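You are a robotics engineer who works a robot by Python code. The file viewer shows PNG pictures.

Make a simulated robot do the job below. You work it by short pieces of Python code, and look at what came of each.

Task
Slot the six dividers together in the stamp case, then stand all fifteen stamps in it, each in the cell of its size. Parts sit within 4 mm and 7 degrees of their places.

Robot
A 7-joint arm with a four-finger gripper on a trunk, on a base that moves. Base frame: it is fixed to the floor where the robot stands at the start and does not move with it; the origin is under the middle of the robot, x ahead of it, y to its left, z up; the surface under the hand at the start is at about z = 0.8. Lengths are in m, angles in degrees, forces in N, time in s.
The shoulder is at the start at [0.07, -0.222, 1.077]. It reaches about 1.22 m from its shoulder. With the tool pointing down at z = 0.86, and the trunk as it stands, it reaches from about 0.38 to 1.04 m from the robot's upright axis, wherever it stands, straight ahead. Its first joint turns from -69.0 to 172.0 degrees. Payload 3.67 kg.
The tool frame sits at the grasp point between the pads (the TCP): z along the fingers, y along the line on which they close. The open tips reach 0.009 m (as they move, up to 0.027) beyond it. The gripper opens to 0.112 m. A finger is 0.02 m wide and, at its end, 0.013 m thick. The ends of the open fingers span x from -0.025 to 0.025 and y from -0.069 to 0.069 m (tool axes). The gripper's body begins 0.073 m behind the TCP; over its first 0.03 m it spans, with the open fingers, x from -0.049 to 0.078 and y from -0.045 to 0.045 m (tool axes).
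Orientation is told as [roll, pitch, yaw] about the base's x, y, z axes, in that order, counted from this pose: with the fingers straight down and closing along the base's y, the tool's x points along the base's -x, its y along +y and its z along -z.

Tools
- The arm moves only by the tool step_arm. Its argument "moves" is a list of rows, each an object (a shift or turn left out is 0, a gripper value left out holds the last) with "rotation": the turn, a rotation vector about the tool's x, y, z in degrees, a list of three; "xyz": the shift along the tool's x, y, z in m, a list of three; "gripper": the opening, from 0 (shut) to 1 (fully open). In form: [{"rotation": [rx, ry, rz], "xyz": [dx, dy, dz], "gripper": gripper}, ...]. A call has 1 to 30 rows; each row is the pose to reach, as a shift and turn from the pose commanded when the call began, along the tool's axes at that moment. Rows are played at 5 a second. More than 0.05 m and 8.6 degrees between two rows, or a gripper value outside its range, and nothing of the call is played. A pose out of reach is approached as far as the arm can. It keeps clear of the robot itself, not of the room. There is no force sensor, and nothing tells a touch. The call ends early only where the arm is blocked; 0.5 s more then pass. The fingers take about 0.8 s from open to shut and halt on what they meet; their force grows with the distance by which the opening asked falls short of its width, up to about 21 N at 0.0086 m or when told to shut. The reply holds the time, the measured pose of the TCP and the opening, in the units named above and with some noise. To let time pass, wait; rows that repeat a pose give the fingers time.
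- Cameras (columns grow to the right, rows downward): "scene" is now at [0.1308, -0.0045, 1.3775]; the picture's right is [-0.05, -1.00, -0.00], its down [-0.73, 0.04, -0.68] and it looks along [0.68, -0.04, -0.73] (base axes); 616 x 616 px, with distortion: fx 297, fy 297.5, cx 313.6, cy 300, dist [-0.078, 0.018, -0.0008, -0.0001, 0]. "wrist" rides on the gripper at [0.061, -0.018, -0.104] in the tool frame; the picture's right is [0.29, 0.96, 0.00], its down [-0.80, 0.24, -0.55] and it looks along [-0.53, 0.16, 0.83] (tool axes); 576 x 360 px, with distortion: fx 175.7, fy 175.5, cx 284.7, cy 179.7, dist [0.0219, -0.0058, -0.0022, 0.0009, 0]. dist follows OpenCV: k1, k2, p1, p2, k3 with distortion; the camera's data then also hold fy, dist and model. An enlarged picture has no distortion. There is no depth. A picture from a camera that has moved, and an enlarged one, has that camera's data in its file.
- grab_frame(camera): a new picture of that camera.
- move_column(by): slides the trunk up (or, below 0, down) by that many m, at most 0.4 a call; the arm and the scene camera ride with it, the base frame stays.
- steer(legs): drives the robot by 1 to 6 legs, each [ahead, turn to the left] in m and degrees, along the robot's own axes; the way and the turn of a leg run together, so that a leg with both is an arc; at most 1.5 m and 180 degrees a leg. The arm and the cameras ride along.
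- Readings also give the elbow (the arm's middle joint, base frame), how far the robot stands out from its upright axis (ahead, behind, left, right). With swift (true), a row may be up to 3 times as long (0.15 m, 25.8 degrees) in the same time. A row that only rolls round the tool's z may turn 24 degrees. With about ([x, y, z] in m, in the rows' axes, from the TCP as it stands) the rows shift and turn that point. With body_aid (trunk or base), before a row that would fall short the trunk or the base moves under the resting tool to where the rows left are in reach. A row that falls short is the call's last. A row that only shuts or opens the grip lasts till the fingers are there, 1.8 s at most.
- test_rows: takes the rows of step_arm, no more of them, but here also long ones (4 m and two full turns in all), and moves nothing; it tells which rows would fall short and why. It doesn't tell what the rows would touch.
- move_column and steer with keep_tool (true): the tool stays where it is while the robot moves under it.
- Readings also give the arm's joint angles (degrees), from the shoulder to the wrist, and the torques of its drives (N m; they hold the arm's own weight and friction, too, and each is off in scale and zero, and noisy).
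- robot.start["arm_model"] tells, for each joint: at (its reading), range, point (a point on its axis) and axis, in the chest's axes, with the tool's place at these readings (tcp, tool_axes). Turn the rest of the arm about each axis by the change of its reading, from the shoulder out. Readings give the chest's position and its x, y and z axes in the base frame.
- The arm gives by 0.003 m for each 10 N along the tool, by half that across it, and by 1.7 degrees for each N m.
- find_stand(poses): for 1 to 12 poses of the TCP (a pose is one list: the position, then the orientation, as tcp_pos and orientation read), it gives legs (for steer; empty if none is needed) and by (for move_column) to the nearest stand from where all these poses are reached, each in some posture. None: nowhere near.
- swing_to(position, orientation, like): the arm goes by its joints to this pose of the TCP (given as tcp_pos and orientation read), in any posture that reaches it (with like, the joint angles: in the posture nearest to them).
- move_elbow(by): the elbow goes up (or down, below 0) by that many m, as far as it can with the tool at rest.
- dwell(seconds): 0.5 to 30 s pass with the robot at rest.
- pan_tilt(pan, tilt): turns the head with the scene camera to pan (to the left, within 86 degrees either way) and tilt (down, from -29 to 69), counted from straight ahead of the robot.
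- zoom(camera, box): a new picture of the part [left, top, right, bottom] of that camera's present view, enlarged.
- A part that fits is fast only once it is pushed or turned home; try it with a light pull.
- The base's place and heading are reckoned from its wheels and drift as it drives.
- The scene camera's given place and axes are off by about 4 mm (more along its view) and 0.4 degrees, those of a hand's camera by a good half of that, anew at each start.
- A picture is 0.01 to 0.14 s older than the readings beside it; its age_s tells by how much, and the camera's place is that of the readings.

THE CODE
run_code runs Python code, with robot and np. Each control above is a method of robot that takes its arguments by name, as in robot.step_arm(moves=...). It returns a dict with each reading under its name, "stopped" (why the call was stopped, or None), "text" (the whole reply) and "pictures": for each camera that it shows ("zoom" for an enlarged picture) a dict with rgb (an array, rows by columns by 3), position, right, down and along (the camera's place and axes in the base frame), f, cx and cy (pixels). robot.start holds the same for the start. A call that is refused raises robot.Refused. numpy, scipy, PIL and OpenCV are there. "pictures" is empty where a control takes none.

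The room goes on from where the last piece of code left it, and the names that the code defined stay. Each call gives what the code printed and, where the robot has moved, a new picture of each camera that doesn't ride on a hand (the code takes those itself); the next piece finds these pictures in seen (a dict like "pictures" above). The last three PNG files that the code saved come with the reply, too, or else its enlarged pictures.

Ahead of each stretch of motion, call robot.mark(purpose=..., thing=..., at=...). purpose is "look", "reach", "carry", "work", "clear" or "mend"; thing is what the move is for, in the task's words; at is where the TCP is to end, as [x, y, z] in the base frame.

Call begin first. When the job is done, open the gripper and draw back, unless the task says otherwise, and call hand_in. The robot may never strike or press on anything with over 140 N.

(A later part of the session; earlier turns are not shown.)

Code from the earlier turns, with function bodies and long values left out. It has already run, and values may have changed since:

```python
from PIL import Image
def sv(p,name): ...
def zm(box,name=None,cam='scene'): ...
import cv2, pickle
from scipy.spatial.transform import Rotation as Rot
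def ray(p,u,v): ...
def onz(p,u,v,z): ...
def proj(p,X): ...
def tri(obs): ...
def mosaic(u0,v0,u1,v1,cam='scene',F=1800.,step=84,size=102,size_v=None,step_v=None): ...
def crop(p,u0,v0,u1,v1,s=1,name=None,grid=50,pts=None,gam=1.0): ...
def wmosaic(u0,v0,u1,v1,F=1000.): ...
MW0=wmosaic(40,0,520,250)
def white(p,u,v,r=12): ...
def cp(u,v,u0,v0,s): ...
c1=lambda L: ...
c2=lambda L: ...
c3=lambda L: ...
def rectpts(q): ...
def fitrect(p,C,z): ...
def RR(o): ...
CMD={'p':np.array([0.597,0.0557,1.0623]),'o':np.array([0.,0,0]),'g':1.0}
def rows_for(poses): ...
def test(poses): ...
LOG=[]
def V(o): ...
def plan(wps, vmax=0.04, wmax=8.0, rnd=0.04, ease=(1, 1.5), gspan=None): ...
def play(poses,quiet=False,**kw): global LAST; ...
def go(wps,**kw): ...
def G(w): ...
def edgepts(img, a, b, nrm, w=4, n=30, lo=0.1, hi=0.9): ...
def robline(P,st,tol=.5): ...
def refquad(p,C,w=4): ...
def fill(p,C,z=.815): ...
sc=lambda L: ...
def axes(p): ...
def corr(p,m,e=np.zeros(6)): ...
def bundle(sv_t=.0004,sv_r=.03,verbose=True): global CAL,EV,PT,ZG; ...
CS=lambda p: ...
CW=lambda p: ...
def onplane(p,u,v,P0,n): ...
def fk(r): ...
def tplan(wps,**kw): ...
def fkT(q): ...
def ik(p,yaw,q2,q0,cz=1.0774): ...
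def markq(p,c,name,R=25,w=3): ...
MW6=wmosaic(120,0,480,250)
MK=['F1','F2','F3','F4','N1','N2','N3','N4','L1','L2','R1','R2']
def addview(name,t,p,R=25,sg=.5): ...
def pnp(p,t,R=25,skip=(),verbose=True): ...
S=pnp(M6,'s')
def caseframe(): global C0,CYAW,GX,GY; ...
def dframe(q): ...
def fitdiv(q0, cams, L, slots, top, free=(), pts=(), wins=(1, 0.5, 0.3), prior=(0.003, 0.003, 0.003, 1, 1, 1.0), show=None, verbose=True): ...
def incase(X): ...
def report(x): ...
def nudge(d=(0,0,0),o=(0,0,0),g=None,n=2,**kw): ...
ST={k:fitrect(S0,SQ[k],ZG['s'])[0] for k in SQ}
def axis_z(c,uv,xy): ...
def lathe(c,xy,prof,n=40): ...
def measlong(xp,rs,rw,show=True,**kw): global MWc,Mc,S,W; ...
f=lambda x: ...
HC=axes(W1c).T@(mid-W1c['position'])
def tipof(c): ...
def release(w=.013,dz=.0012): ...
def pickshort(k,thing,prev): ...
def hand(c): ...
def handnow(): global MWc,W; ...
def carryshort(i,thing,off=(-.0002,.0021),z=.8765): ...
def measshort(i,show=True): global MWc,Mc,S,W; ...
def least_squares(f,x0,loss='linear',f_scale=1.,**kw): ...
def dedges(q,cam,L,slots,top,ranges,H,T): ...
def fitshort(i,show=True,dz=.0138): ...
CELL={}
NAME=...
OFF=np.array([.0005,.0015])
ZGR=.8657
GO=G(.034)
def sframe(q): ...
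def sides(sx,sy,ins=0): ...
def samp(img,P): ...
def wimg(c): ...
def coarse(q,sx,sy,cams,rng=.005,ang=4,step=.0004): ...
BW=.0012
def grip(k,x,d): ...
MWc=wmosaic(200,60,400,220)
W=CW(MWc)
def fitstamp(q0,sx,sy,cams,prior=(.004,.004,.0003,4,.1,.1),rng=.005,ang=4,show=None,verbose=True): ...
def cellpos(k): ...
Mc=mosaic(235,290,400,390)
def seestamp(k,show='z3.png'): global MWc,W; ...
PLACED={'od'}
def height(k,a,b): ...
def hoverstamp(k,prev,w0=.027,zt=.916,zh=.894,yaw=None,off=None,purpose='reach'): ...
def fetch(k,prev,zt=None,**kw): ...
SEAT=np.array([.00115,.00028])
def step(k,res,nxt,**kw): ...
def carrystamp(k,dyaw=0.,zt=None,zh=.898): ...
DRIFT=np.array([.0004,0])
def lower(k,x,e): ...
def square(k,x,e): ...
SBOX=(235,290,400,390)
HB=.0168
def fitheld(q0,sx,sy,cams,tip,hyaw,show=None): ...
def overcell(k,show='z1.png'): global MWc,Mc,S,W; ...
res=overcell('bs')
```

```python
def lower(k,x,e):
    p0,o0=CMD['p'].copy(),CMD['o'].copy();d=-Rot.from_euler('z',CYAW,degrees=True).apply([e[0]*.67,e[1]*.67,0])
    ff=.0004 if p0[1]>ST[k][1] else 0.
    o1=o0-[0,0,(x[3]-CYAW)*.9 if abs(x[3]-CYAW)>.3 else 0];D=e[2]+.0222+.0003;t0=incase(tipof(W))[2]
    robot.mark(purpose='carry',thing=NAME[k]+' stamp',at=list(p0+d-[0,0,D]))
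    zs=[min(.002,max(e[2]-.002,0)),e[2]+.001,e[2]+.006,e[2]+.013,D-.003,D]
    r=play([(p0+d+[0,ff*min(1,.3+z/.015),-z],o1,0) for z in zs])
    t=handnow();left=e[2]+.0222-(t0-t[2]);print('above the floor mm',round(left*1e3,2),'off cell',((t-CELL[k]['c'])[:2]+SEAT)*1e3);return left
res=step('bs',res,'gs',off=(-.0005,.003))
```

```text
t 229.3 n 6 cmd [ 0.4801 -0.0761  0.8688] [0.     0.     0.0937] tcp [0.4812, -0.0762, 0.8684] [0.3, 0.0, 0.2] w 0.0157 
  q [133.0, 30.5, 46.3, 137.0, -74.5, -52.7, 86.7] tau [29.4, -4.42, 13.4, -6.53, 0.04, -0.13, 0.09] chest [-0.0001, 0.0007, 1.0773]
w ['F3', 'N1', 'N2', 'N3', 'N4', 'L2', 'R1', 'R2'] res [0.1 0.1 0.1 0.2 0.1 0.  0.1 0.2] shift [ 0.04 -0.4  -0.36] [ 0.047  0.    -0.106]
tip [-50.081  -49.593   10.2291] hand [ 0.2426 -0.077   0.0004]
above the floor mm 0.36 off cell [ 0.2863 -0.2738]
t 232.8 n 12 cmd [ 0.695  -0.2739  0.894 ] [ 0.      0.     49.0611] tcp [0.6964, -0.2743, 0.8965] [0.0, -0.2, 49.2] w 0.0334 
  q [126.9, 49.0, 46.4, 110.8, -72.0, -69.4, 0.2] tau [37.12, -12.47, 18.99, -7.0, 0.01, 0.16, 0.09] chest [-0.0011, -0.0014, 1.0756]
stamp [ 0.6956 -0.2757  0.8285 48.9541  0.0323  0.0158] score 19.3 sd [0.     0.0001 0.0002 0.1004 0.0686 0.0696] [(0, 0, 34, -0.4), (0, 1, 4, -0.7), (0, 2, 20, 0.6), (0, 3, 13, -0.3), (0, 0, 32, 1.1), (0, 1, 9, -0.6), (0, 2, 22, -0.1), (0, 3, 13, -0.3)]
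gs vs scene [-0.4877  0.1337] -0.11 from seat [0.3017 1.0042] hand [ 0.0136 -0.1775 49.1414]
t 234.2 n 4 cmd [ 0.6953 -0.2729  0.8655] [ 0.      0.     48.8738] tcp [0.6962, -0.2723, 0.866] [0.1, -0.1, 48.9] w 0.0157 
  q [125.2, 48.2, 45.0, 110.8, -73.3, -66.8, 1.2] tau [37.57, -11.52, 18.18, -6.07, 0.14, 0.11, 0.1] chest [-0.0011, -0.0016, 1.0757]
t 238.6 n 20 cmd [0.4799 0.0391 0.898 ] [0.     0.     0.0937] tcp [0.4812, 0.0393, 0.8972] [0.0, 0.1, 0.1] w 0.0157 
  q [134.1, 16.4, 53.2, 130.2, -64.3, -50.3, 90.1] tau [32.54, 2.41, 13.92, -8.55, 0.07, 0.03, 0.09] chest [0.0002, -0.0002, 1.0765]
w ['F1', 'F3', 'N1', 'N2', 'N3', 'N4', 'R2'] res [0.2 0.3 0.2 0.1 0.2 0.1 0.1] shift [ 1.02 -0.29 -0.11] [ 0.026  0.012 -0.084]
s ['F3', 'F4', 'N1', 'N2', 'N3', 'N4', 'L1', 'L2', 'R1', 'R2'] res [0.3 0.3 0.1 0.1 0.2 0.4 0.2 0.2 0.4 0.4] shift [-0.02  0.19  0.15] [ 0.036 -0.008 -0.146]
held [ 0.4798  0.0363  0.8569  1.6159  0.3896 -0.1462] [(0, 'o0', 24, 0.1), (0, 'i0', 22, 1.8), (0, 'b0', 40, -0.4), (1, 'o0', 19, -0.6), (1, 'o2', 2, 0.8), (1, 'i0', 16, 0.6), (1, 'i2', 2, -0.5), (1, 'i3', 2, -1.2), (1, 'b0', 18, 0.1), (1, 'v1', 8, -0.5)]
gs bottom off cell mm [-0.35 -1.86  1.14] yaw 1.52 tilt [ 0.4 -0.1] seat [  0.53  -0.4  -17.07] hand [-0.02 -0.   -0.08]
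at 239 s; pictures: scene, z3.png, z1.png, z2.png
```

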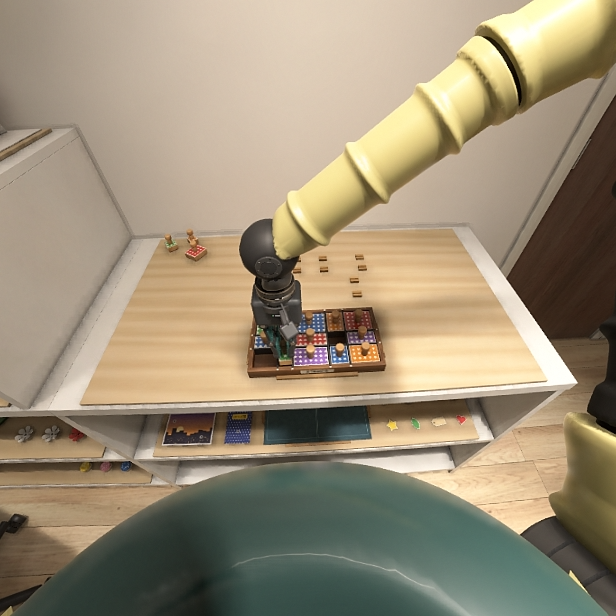

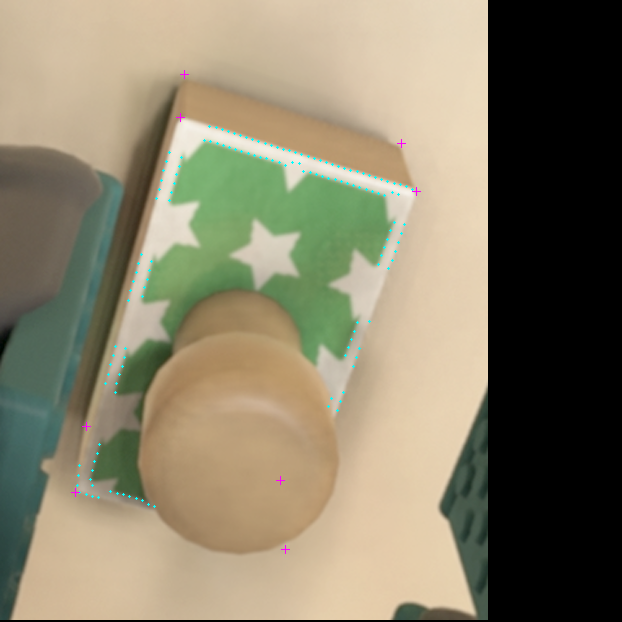

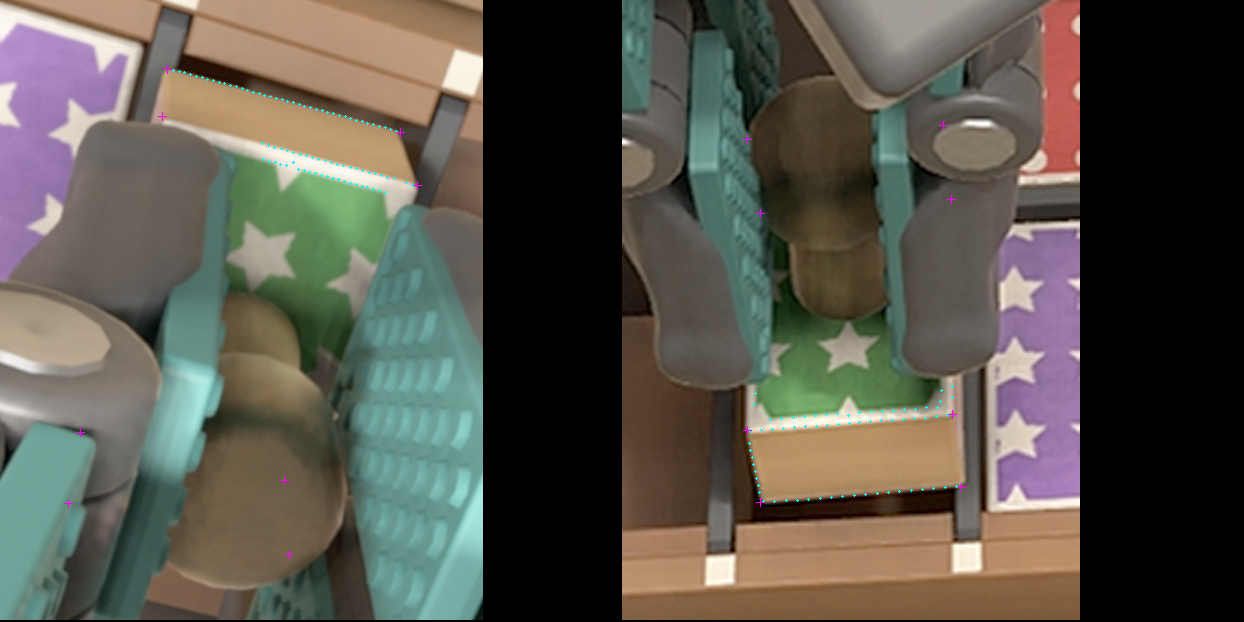

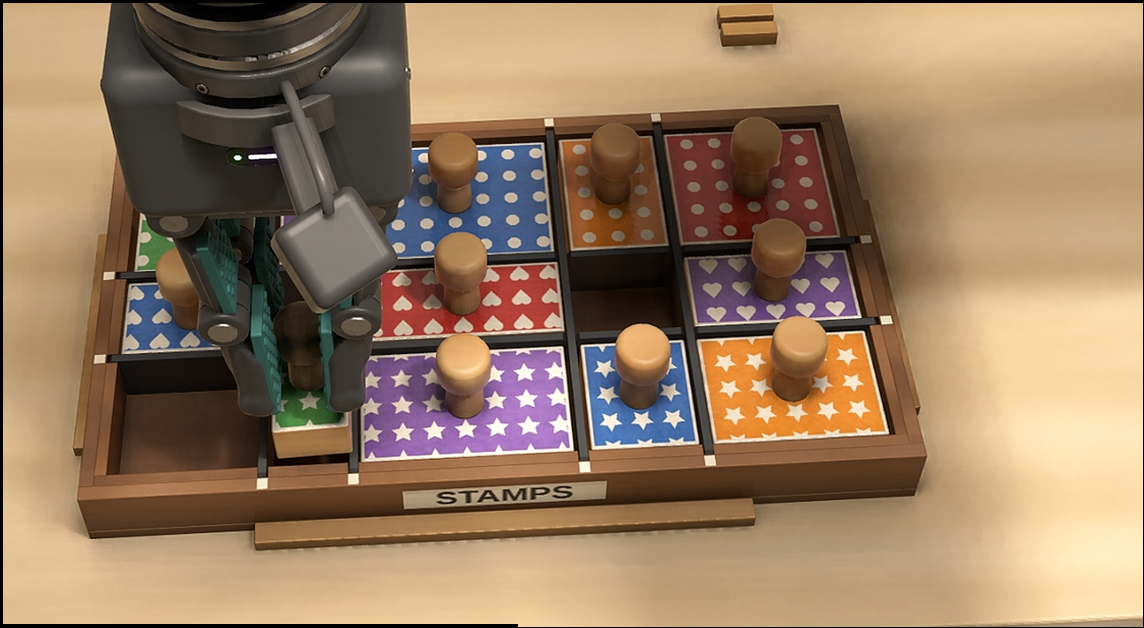

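```python
x,e=res
robot.mark(purpose='carry',thing='green stars stamp',at=list(CMD['p']+[.0003,.0016,0]))
nudge([.0003,.0016,0],[0,0,-1.4],n=2)
MWc=wmosaic(0,0,576,250);Mc=mosaic(*SBOX);W=pnp(MWc,'w');S=pnp(Mc,'s');c=CELL['gs'];t=tipof(W);h=hand(W)
q=np.r_[t+[.0005,-.0004,-.017],x[3]+h[2]+.08,x[4],x[5]]
x=fitheld(q,c['sx'],c['sy'],[W,S],t,h[2],'z1.png');o,R=sframe(x);e=incase(o+R@[0,0,-.02])-c['c'];print(e*1e3,x[3]-CYAW,(o-t)*1e3,h);res=(x,e)
```

```text
t 239.3 n 2 cmd [0.4802 0.0407 0.898 ] [ 0.      0.     -1.3063] tcp [0.483, 0.0403, 0.8984] [-0.1, 0.0, -1.5] w 0.0157 
  q [134.3, 16.0, 53.1, 130.0, -63.8, -50.1, 91.3] tau [33.44, 2.73, 12.87, -8.2, 0.13, 0.12, 0.04] chest [0.0002, -0.0003, 1.0765]
w ['F1', 'F3', 'N1', 'N2', 'N3', 'N4', 'R2'] res [0.3 0.3 0.2 0.2 0.1 0.1 0.2] shift [ 0.75 -0.45  1.29] [ 0.094 -0.021 -0.216]
s ['F3', 'F4', 'N1', 'N2', 'N3', 'N4', 'L1', 'L2', 'R1', 'R2'] res [0.3 0.3 0.1 0.1 0.2 0.3 0.2 0.2 0.4 0.4] shift [-0.08  0.2   0.19] [ 0.036 -0.007 -0.144]
held [ 0.4802  0.0381  0.8575  0.0988  0.5772 -0.217 ] [(0, 'o0', 24, -0.1), (0, 'i0', 22, 1.7), (0, 'b0', 40, -0.3), (1, 'o0', 18, -0.8), (1, 'o2', 3, 0.7), (1, 'i0', 16, 0.5), (1, 'i2', 2, -0.6), (1, 'b0', 18, 0.3), (1, 'v1', 8, 0.0)]
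[-0.0419 -0.0443  1.7072] 0.005093266508068406 [  0.5588  -0.4572 -17.1941] [-0.0071  0.0205 -1.5956]
at 239 s; pictures: scene, z1.png
```

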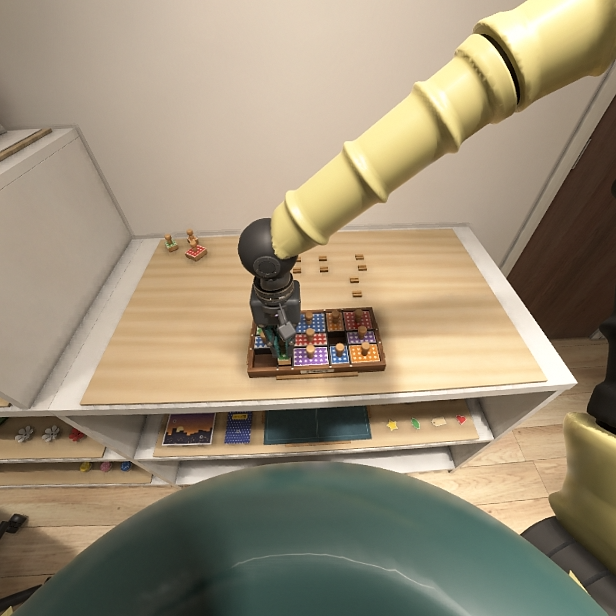

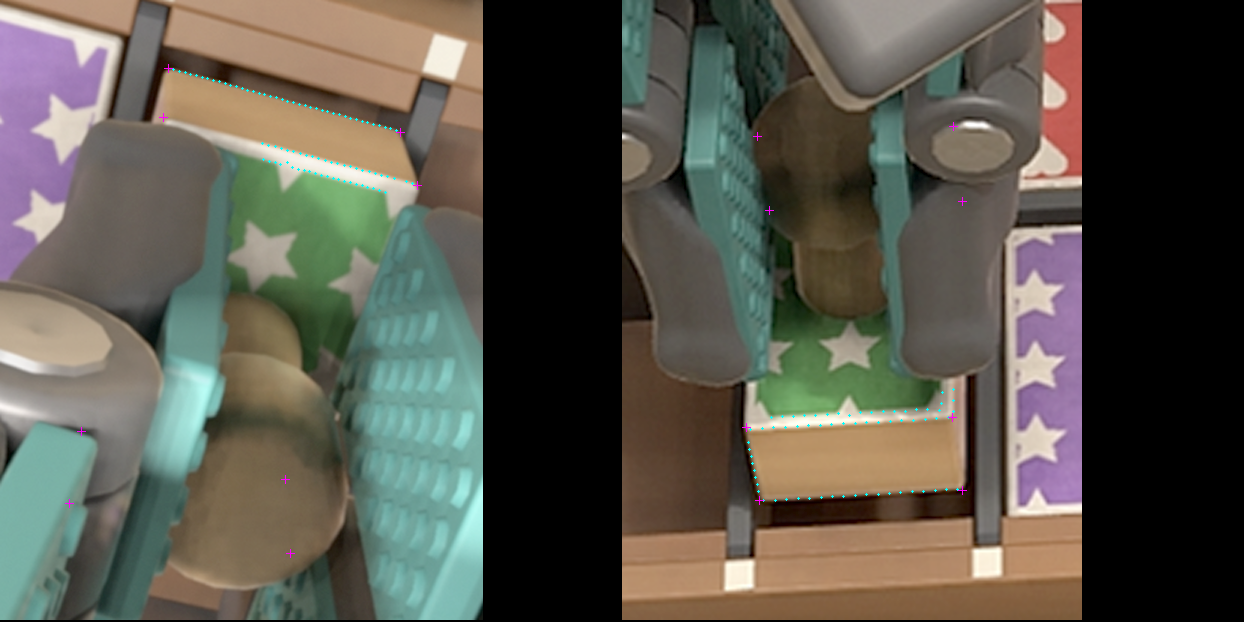

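```python
left=lower('gs',*res)
Rz=Rot.from_euler('z',50.04,degrees=True).as_matrix();Rc=Rz@axes(CW(MW0))
cam={'position':np.array([.4934,-.4029,.894])+Rz@[-.0602,-.0178,.104],'right':Rc[:,0],'down':Rc[:,1],'along':Rc[:,2],'f':1000.,'cx':MW6['cx'],'cy':MW6['cy']}
for nm,pts in [('low',[(1150,265),(1200,225),(1280,187),(1370,167)]),('up',[(1160,330),(1250,245),(1350,193),(1450,168),(1530,160),(1600,165)]),('left',[(1225,875),(1300,880),(1400,862)])]:
    for z in(.05,.15,.3):
        P=[onz(cam,u+300,v+100,z) for u,v in pts];print(nm,z,[(round(np.hypot(*p[:2]),3),round(np.degrees(np.arctan2(p[1],p[0])))) for p in P])
poses=[[.879,.325,.866,0,0,57],[.945,.351,.866,0,0,38],[.924,.416,.866,0,0,-56],[.924,.416,.92,0,0,-56],[.48,.08,.87,0,0,0],[.523,-.078,.87,0,0,0]]
print(robot.find_stand(poses=poses)['text'])
```

```text
t 240.8 n 6 cmd [0.4803 0.0411 0.8738] [ 0.      0.     -1.3063] tcp [0.4818, 0.0407, 0.8746] [-0.1, 0.1, -1.4] w 0.0157 
  q [132.8, 14.6, 51.5, 130.3, -66.7, -47.9, 93.3] tau [32.53, 2.87, 12.28, -7.75, 0.08, 0.1, 0.07] chest [0.0007, -0.0002, 1.0775]
w ['N1', 'N2', 'N3', 'N4'] res [0.2 0.1 0.1 0. ] shift [ 0.48 -0.98 -0.25] [ 0.016 -0.006 -0.174]
tip [-50.4427  67.8021  15.3459] hand [ 0.0335  0.046  -1.5921]
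above the floor mm 0.35 off cell [-0.0754  0.934 ]
low 0.05 [(np.float64(0.296), -72), (np.float64(0.298), -80), (np.float64(0.294), -91), (np.float64(0.289), -104)]
low 0.15 [(np.float64(0.328), -66), (np.float64(0.325), -73), (np.float64(0.314), -82), (np.float64(0.299), -93)]
low 0.3 [(np.float64(0.38), -60), (np.float64(0.374), -64), (np.float64(0.358), -71), (np.float64(0.335), -78)]
up 0.05 [(np.float64(0.248), -69), (np.float64(0.264), -86), (np.float64(0.274), -102), (np.float64(0.285), -117), (np.float64(0.299), -128), (np.float64(0.315), -138)]
up 0.15 [(np.float64(0.287), -63), (np.float64(0.292), -77), (np.float64(0.289), -90), (np.float64(0.284), -103), (np.float64(0.284), -114), (np.float64(0.286), -124)]
up 0.3 [(np.float64(0.348), -57), (np.float64(0.344), -67), (np.float64(0.33), -76), (np.float64(0.311), -84), (np.float64(0.296), -92), (np.float64(0.282), -100)]
left 0.05 [(np.float64(0.357), 75), (np.float64(0.386), 88), (np.float64(0.414), 103)]
left 0.15 [(np.float64(0.291), 63), (np.float64(0.303), 78), (np.float64(0.315), 96)]
left 0.3 [(np.float64(0.232), 35), (np.float64(0.21), 51), (np.float64(0.185), 72)]
legs: [[0.0, 81.9], [0.5303, 0.0], [0.0, -81.9]]
by: 0.0
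at 241 s; pictures: scene, 2572_zoom.png, 2573_zoom.png, 2574_zoom.png
```

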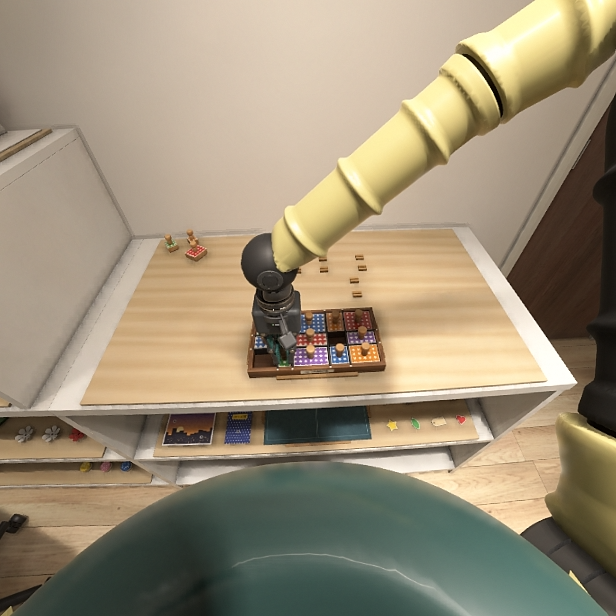

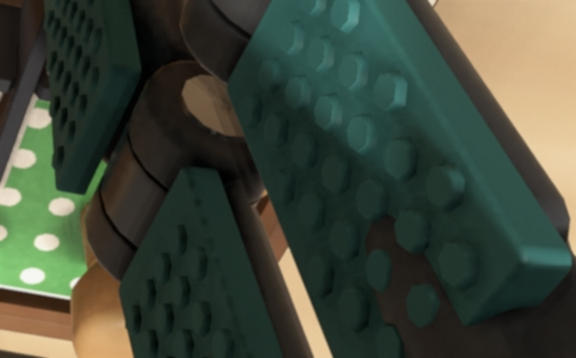

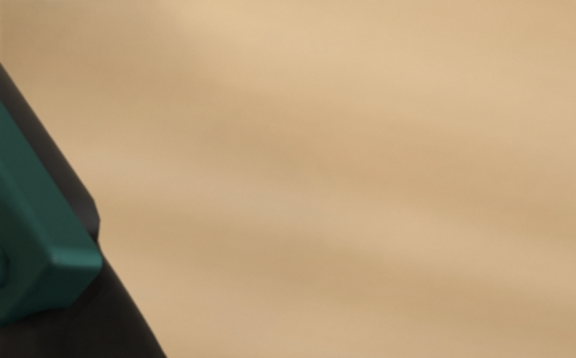

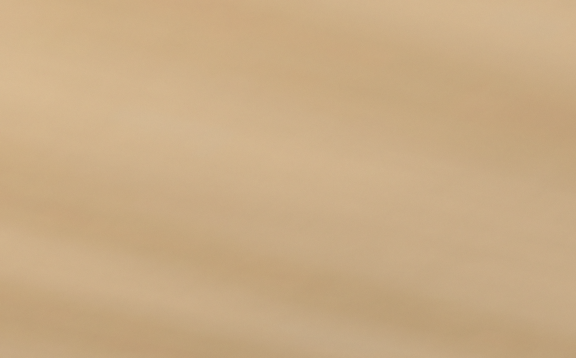

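```python
p0,o0=CMD['p'].copy(),CMD['o'].copy();PLACED.add('gs')
robot.mark(purpose='clear',thing='green stars stamp',at=[*p0[:2],.93])
ps=[(p0,o0,G(.027))]+[(p0+[0,0,z],o0,G(.027)) for z in(.012,.038,.056)]
r=play(ps);b0=r['robot x, y, heading']
Sb=pnp(mosaic(*SBOX),'s');Sb_raw=CS(mosaic(235,290,300,300))
robot.mark(purpose='reach',thing='red stars stamp',at=[.879,.325,.866])
r=robot.steer(legs=[[0,24]]);print(r['text']);b1=r['robot x, y, heading'];LAST=r
```

```text
t 242.3 n 4 cmd [0.4803 0.0411 0.9298] [ 0.      0.     -1.3063] tcp [0.4809, 0.0403, 0.9305] [-0.1, 0.0, -1.4] w 0.0269 
  q [136.0, 17.9, 55.5, 129.5, -60.5, -53.2, 89.3] tau [32.55, 2.92, 13.24, -8.63, 0.07, -0.05, 0.12] chest [0.0003, -0.001, 1.0755]
s ['F3', 'F4', 'N1', 'N2', 'N3', 'N4', 'L1', 'L2', 'R1', 'R2'] res [0.3 0.4 0.1 0.1 0.2 0.3 0.2 0.1 0.4 0.4] shift [-0.11  0.29  0.24] [ 0.038 -0.007 -0.132]
time_s: 244.1
tcp_pos: [0.4216, 0.2337, 0.9301]
orientation: [0.1, 0.0, 22.6]
gripper_width: 0.0269
joint angles: [136.0, 17.8, 55.4, 129.5, -60.5, -53.2, 89.2]
joint torques: [31.65, 2.74, 13.55, -9.82, -0.06, 0.17, 0.12]
elbow: [0.5418, -0.1395, 1.4255]
trunk travel left (down, up): [-0.524, 0.316]
robot x, y, heading: [0.0013, 0.0023, 24.2]
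stands out: [0.548, 0.28, 0.3, 0.445]
chest position: [0.0008, -0.0012, 1.0756]
chest axes: [[0.9129, 0.4081, -0.0001], [-0.4081, 0.9129, 0.0006], [0.0003, -0.0005, 1.0]]
head pan, tilt: [-3.0, 46.8]
at 244 s; pictures: scene, 2578_zoom.png, 2579_zoom.png, 2580_zoom.png
```

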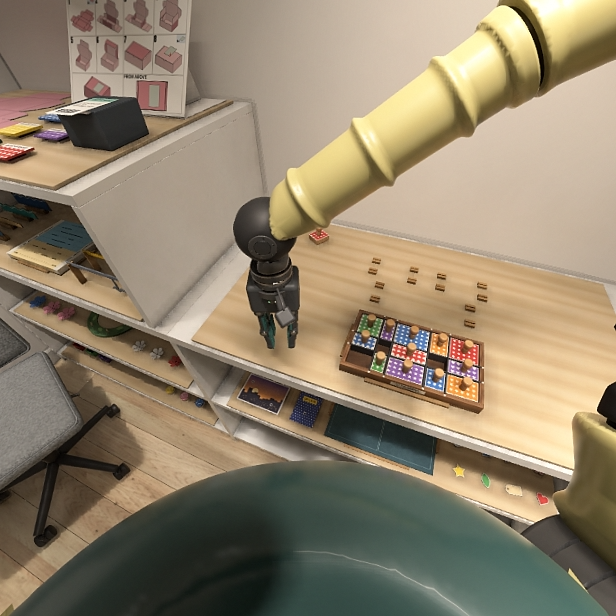

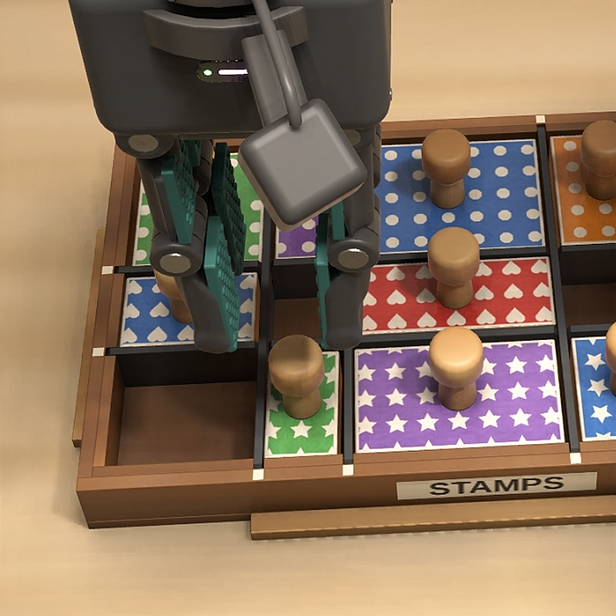

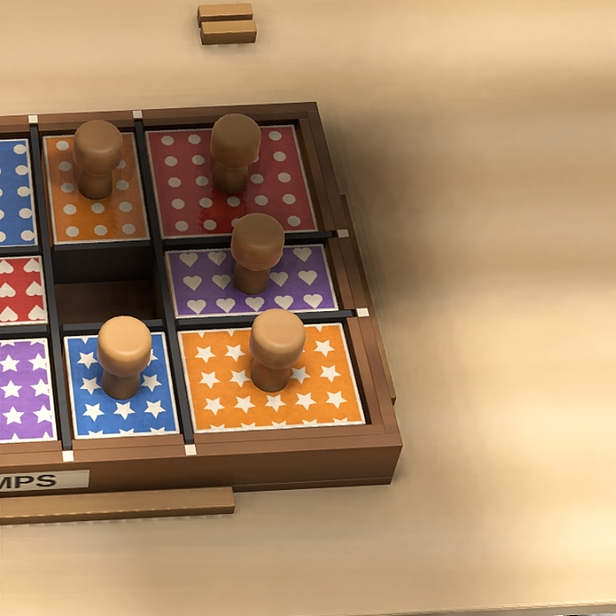

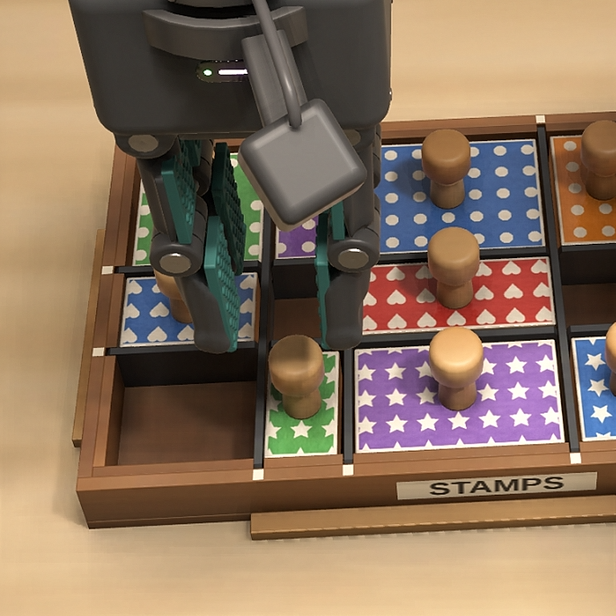

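```python
import inspect
print(CMD)
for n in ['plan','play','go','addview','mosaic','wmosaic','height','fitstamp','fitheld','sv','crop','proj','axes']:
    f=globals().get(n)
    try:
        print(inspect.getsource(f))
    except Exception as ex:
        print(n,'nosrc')
print(OFF,DRIFT,SEAT,ZGR,GO,ZG,HB,HC)
print({k:(ST[k],CELL[k]) for k in ['rs','oh','gh']})
p=robot.grab_frame(camera='scene')['pictures']['scene']
sv(p,'z1.png')
```

```text
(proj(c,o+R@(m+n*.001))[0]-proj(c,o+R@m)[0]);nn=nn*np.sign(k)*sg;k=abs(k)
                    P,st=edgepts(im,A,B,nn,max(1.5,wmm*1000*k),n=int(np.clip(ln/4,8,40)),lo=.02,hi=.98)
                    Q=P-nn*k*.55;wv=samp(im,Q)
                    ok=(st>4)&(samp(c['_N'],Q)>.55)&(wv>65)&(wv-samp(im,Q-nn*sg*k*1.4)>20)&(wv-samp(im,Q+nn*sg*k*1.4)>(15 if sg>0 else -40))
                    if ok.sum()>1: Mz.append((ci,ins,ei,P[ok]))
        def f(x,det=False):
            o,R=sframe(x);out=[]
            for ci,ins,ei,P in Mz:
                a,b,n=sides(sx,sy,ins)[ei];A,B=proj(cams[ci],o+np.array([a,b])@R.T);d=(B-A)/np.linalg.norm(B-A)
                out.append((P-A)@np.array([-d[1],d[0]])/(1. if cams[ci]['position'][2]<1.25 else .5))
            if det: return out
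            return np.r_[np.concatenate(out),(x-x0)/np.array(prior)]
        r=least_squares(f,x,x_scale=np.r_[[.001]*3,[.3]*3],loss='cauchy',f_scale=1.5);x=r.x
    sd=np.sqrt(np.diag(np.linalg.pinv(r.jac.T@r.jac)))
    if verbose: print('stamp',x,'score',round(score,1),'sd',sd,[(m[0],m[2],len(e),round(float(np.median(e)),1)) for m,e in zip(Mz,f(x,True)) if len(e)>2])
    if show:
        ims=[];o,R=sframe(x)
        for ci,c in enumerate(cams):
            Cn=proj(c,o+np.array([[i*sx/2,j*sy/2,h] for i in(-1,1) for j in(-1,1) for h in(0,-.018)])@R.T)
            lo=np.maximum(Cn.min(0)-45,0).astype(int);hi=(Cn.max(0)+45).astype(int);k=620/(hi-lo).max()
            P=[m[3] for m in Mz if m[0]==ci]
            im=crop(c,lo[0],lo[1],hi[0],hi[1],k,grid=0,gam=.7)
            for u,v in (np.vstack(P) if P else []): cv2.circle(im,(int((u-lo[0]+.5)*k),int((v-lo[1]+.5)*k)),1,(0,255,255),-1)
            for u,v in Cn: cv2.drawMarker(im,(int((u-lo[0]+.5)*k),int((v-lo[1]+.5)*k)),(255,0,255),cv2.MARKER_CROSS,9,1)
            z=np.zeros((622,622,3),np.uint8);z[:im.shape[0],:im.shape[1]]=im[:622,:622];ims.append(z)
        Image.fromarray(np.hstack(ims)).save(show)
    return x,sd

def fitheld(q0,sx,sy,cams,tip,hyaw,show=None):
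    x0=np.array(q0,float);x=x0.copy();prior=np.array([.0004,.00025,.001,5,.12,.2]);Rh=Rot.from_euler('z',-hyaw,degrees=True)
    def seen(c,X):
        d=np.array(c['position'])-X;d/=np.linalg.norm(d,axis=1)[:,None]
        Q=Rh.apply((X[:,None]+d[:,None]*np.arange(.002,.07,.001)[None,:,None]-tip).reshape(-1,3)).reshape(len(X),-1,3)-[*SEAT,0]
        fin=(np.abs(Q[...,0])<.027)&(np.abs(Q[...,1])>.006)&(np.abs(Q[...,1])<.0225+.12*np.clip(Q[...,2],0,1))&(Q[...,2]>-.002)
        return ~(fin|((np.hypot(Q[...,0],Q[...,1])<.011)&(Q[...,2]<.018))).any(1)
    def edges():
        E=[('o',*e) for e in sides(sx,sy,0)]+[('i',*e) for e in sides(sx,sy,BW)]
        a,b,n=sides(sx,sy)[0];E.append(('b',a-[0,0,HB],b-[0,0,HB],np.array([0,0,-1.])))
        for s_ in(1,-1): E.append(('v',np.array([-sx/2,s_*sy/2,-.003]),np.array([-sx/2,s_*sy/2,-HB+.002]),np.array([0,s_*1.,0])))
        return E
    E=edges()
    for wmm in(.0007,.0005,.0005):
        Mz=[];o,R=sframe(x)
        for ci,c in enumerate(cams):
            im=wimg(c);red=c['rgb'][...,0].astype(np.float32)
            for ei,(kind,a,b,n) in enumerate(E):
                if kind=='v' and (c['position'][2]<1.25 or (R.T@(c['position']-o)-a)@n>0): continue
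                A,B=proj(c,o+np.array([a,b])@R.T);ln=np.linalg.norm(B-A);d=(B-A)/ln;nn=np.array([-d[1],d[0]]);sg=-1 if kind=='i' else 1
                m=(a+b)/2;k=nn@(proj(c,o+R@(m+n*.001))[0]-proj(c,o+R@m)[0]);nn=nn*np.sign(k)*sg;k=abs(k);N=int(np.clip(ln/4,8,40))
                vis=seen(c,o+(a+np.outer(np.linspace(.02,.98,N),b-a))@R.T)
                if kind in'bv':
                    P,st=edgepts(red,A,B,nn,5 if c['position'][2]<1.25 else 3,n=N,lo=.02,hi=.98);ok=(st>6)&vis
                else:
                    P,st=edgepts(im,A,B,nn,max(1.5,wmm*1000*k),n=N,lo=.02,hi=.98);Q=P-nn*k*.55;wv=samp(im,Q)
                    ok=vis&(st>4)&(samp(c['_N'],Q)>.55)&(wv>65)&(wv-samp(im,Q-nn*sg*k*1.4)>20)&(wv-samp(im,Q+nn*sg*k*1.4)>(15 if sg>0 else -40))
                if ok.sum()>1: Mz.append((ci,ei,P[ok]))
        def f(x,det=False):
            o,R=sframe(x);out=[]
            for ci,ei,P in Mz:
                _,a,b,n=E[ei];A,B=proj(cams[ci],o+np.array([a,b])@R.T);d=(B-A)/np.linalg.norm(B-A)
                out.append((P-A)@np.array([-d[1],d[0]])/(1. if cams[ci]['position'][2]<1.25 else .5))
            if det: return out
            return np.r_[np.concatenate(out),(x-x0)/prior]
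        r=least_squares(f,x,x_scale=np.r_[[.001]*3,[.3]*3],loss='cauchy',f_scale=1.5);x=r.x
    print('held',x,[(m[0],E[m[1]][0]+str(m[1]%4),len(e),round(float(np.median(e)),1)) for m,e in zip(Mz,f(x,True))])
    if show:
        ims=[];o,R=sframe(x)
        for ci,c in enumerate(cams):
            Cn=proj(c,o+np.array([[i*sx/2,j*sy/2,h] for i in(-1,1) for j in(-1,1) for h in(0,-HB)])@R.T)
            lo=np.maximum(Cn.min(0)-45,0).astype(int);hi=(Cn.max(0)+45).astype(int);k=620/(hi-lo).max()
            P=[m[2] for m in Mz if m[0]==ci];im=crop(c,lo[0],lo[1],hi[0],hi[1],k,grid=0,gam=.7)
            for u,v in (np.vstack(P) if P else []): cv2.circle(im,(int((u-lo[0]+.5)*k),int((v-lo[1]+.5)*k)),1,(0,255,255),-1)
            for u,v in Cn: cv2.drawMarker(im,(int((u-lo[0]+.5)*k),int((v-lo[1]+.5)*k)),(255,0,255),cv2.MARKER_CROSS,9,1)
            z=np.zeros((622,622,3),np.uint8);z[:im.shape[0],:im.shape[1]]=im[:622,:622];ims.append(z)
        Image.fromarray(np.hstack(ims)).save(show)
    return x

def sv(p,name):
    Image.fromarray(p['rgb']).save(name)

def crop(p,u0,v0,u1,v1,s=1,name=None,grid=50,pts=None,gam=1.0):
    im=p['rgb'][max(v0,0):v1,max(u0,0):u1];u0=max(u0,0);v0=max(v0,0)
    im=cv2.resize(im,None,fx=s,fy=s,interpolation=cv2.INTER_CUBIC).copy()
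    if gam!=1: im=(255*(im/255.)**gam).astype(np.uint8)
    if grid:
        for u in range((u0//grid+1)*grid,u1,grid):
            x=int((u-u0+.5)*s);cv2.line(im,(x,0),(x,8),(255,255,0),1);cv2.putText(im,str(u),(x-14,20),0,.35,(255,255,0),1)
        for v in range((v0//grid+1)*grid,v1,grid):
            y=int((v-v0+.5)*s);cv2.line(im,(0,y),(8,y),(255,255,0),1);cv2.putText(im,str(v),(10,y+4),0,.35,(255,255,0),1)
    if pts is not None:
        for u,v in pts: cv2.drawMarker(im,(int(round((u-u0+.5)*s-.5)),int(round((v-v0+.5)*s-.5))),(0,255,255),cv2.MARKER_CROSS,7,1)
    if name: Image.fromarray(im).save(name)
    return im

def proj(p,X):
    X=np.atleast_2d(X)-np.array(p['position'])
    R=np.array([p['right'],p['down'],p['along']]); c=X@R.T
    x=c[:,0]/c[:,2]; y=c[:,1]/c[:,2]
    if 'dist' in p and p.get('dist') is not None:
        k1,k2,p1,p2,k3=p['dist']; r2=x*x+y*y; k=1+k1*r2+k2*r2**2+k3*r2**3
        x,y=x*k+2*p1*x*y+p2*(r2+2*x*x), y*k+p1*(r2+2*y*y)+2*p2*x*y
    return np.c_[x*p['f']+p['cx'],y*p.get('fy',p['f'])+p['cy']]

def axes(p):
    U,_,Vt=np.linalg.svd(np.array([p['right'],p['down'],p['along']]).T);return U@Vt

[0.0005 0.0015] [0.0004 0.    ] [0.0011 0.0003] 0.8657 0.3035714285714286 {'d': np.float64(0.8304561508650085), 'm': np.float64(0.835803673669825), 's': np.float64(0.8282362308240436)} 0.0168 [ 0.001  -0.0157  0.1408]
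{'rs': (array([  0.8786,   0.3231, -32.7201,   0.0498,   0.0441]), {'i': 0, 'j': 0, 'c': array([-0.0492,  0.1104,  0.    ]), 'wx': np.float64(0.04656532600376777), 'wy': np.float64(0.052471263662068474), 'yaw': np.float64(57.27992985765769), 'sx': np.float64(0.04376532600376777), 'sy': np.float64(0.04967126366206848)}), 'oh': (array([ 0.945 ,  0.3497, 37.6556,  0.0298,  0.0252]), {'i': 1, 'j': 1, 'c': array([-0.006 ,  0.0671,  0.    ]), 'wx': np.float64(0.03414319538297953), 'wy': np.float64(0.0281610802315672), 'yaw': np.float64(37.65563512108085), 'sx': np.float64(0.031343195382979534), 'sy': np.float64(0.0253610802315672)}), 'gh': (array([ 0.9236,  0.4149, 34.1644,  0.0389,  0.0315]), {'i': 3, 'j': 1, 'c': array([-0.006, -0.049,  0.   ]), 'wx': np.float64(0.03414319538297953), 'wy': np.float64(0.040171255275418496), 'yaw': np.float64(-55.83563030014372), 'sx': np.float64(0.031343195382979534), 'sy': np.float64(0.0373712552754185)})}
at 244 s; pictures: z1.png
```

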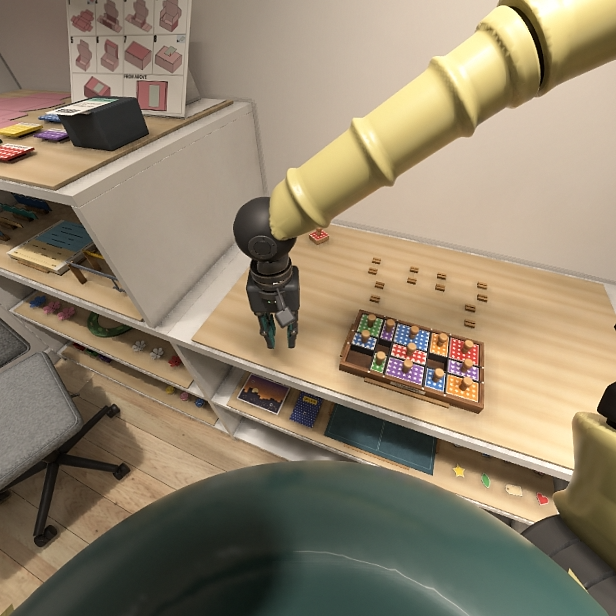

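```python
SBOX=(325,295,500,420)
M1=mosaic(*SBOX);c=CS(M1)
got=[]
for k in MK:
    q=markq(M1,c,k,R=16,w=2.5)
    if q is not None: got.append((k,q));print(k,q-proj(c,PT['m_'+k])[0])
H_,W_=M1['rgb'].shape[:2]
crop(M1,0,0,W_,H_,1,'z1.png',grid=0,pts=[g[1] for g in got])
print(H_,W_)
```

```text
F1 [-2.9905 -3.2018]
F2 [-3.0157 -3.52  ]
F3 [-3.3784 -4.6206]
F4 [-3.6025 -5.274 ]
N1 [-0.863  -3.5089]
N2 [-0.8394 -4.0415]
N3 [-1.119  -5.7486]
N4 [-1.4067 -6.5414]
L1 [-2.171  -2.6975]
L2 [-1.7563 -2.6239]
R1 [-3.4178 -7.1941]
R2 [-3.1381 -7.6845]
1205 1205
at 244 s; pictures: z1.png
```

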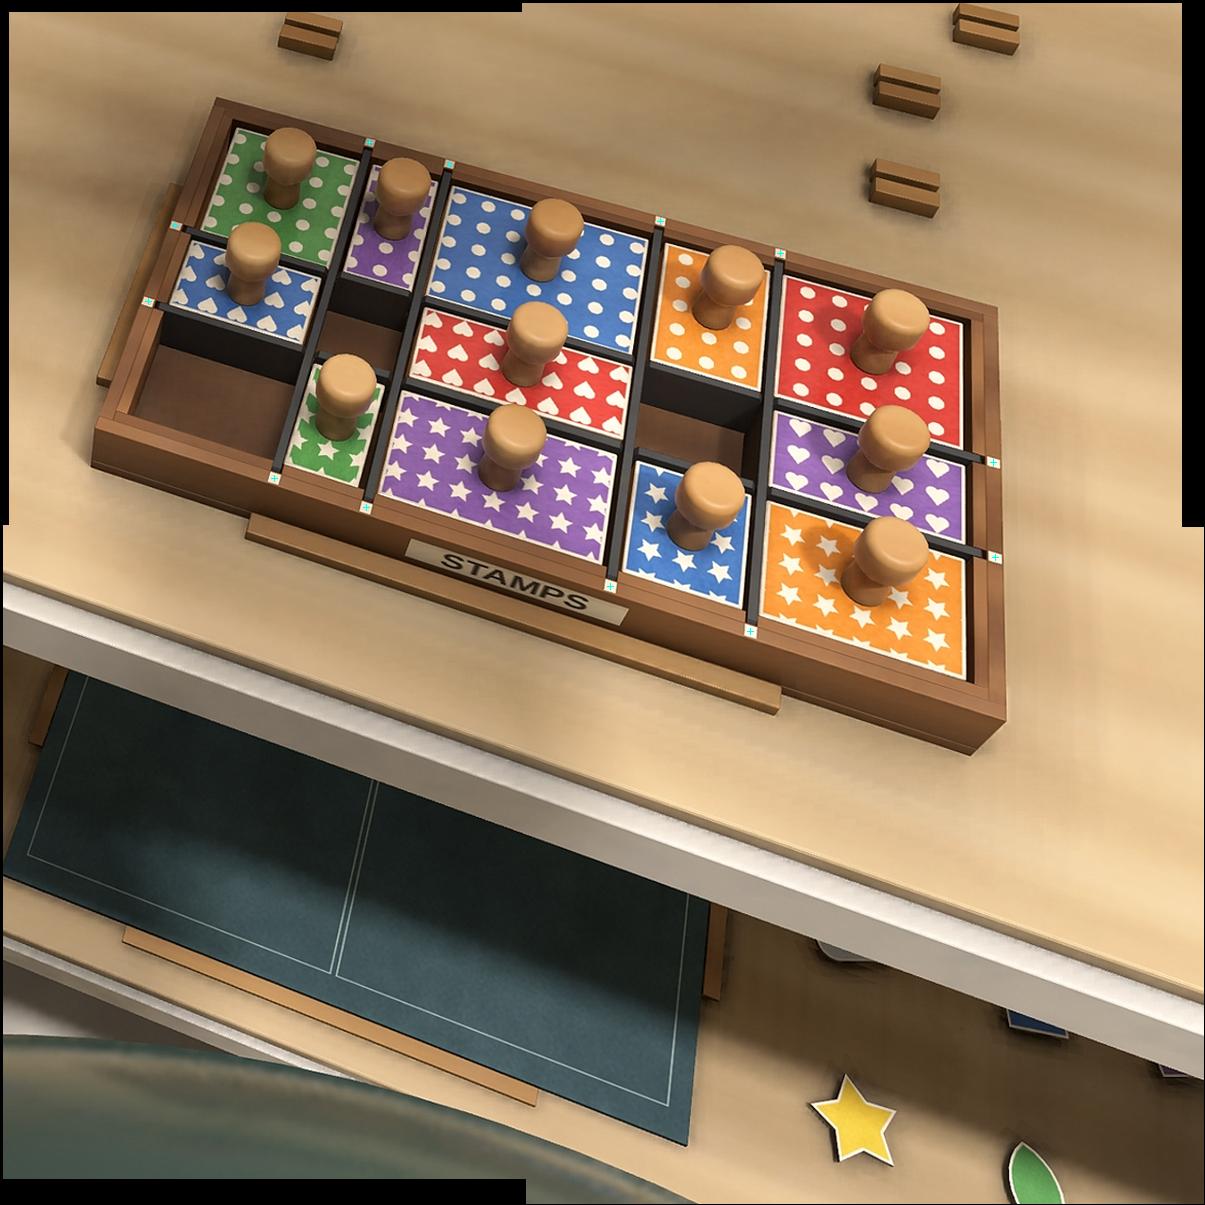

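```python
def xf(p,e):
    Rz=Rot.from_euler('z',e[2],degrees=True).as_matrix()
    return {**p,'position':Rz@np.array(p['position'])+[e[0],e[1],0],'right':Rz@np.array(p['right']),'down':Rz@np.array(p['down']),'along':Rz@np.array(p['along'])}
if 'mosaic_raw' not in globals(): mosaic_raw=mosaic
def register(n=2,R=18):
    out=[]
    for i in range(n):
        M=mosaic_raw(*SBOX);c=CS(xf(M,ODO))
        got=[(k,markq(M,c,k,R=R,w=2.5)) for k in MK];got=[g for g in got if g[1] is not None]
        X=np.array([PT['m_'+g[0]] for g in got]);U=np.array([g[1] for g in got])
        r=least_squares(lambda e:(proj(CS(xf(M,e)),X)-U).ravel(),ODO,x_scale=[.001,.001,.1],loss='soft_l1')
        print(len(got),r.x*[1e3,1e3,1],'res',np.linalg.norm(r.fun.reshape(-1,2),axis=1).round(1));out.append(r.x)
    return np.mean(out,0)
ODO=np.zeros(3)
ODO=register(3)
print(ODO)
def tow(X): return Rot.from_euler('z',ODO[2],degrees=True).apply(np.array(X,float))+[ODO[0],ODO[1],0]
print(tow([0.4216,0.2337,0.9301]),tow(cellpos('rs'))-cellpos('rs'),tow([*ST['gh'][:2],0])[:2]-ST['gh'][:2])
print(LOG[-1])
```

```text
12 [-1.5209  1.9293 -0.3177] res [0.  0.1 0.1 0.2 0.1 0.1 0.1 0.  0.1 0.2 0.1 0.2]
12 [-1.5202  1.9293 -0.3176] res [0.1 0.1 0.1 0.2 0.1 0.1 0.1 0.  0.1 0.2 0.1 0.2]
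12 [-1.5199  1.9305 -0.3177] res [0.1 0.2 0.1 0.2 0.1 0.1 0.1 0.  0.1 0.2 0.1 0.2]
[-0.0015  0.0019 -0.3177]
[0.4214 0.2333 0.9301] [-0.0011 -0.0007 -0.    ] [ 0.0008 -0.0032]
({'p': array([0.4803, 0.0411, 0.9298]), 'o': array([ 0.    ,  0.    , -1.3063]), 'g': 0.24107142857142858}, {'stopped': None, 'time_s': 242.3, 'tcp_pos': [0.4809, 0.0403, 0.9305], 'orientation': [-0.1, 0.0, -1.4], 'gripper_width': 0.0269, 'joint angles': [136.0, 17.9, 55.5, 129.5, -60.5, -53.2, 89.3], 'joint torques': [32.55, 2.92, 13.24, -8.63, 0.07, -0.05, 0.12], 'elbow': [0.4321, -0.3523, 1.425], "joints allow a turn about the tool's z of": [140.0, -270.0], 'trunk travel left (down, up)': [-0.525, 0.315], 'robot x, y, heading': [0.0012, -0.0015, 0.1], 'stands out': [0.548, 0.28, 0.3, 0.444], 'chest position': [0.0003, -0.001, 1.0755], 'chest axes': [[1.0, 0.0001, -0.0003], [-0.0001, 1.0, 0.0002], [0.0003, -0.0002, 1.0]], 'head pan, tilt': [-3.0, 46.8]})
at 244 s; pictures: 2597_zoom.png, 2598_zoom.png, 2599_zoom.png
```

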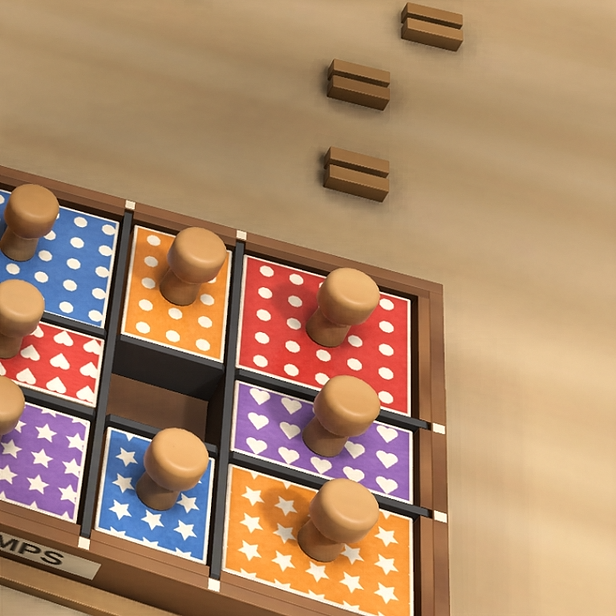

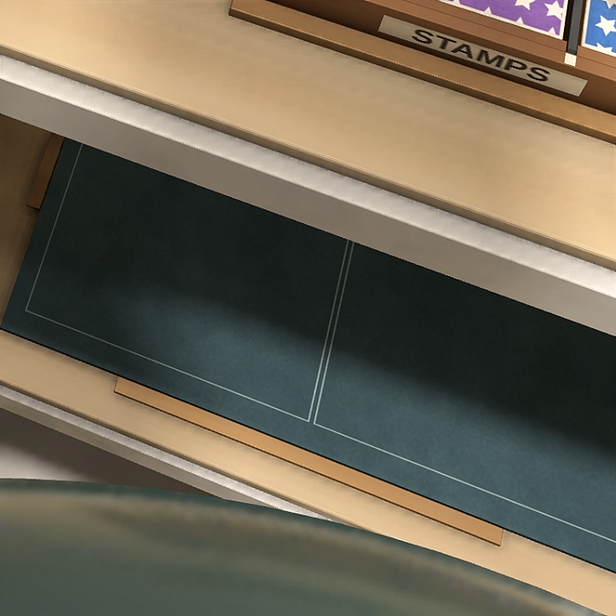

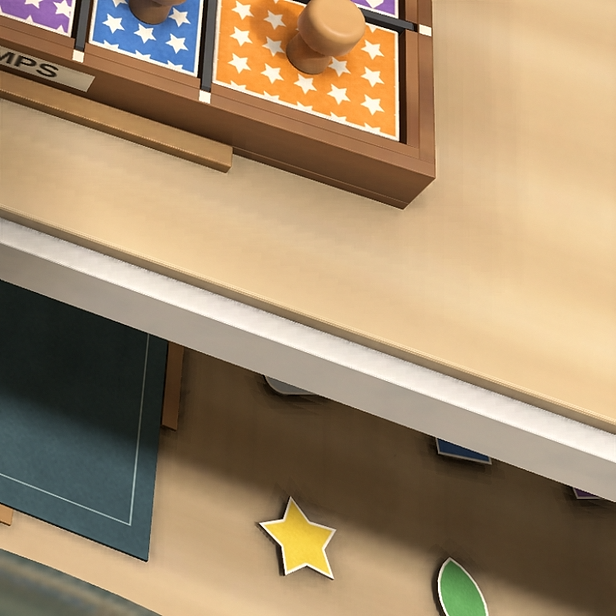

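```python
def mosaic(*a,**kw): return xf(mosaic_raw(*a,**kw),ODO)
CMD['p']=np.array([0.4211,0.2332,0.9298]);CMD['o']=np.array([0,0,22.42])
def seq(k):
    xy=ST[k][:2];yw=CELL[k]['yaw'];c=cellpos(k)[:2]
    return [([*xy,.916],yw),([*xy,.865],yw),([*xy,.932],yw),([*c,.932],0),([*c,.868],0)]
for k in['rs','oh','gh']:
    print(k,test(seq(k)))
Mq=mosaic(280,190,370,260);crop(Mq,0,0,Mq['rgb'].shape[1],Mq['rgb'].shape[0],1.5,'z1.png',grid=0,pts=proj(CS(Mq),[[*ST[k][:2],.858] for k in['rs','oh','gh']]))
```

```text
rs every row is in reach
oh every row is in reach
gh every row is in reach
at 244 s; pictures: scene, z1.png
```

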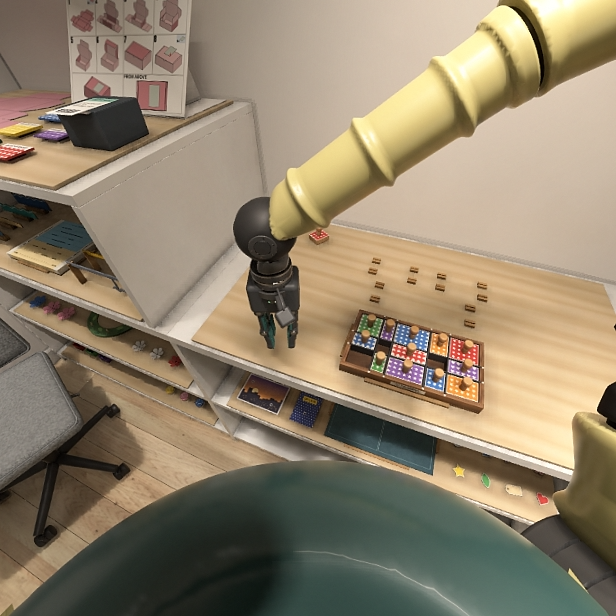

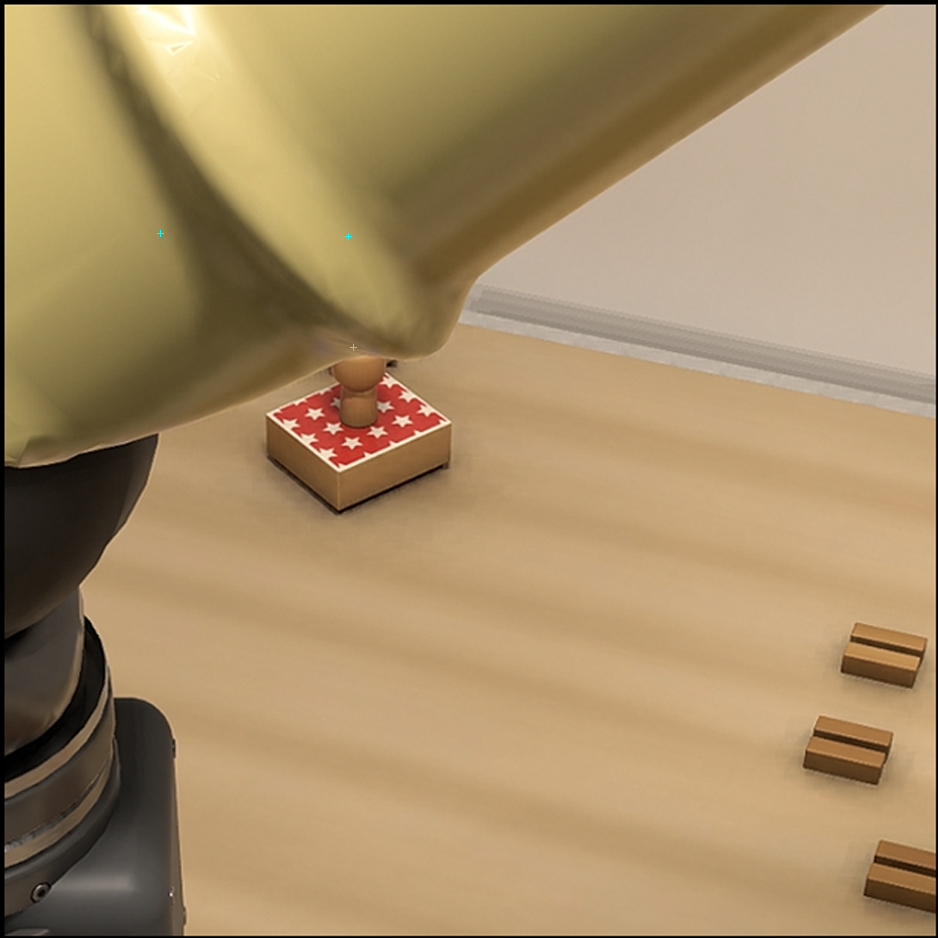

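```python
r=hoverstamp('rs',None)
print(r['stopped'])
x,d,ok=seestamp('rs');print(ok)
sv(robot.grab_frame(camera='wrist')['pictures']['wrist'],'z2.png')
```

```text
t 247.6 n 15 cmd [0.8787 0.3235 0.894 ] [ 0.      0.     57.2799] tcp [0.8808, 0.3266, 0.8923] [0.1, -0.2, 57.5] w 0.0339 
  q [109.1, 16.0, 57.2, 65.2, -60.9, -74.6, 6.5] tau [55.99, -0.18, 16.65, -9.58, -0.14, 0.2, 0.12] chest [0.0007, -0.0009, 1.0759]
None
stamp [ 0.8792  0.3224  0.8264 57.0237  0.0545 -0.0041] score 21.7 sd [0.     0.0001 0.0001 0.0695 0.0662 0.0681] [(0, 0, 36, -0.4), (0, 1, 17, -0.2), (0, 2, 7, 0.8), (0, 3, 27, -0.2), (0, 0, 34, 1.2), (0, 1, 19, -0.2), (0, 2, 6, -0.8), (0, 3, 26, 0.1)]
rs vs scene [ 0.6655 -0.7775] -0.26 from seat [-0.8887  0.2488] hand [ 0.039  -0.0251 57.0293]
True
at 248 s; pictures: scene, z3.png, z2.png
```

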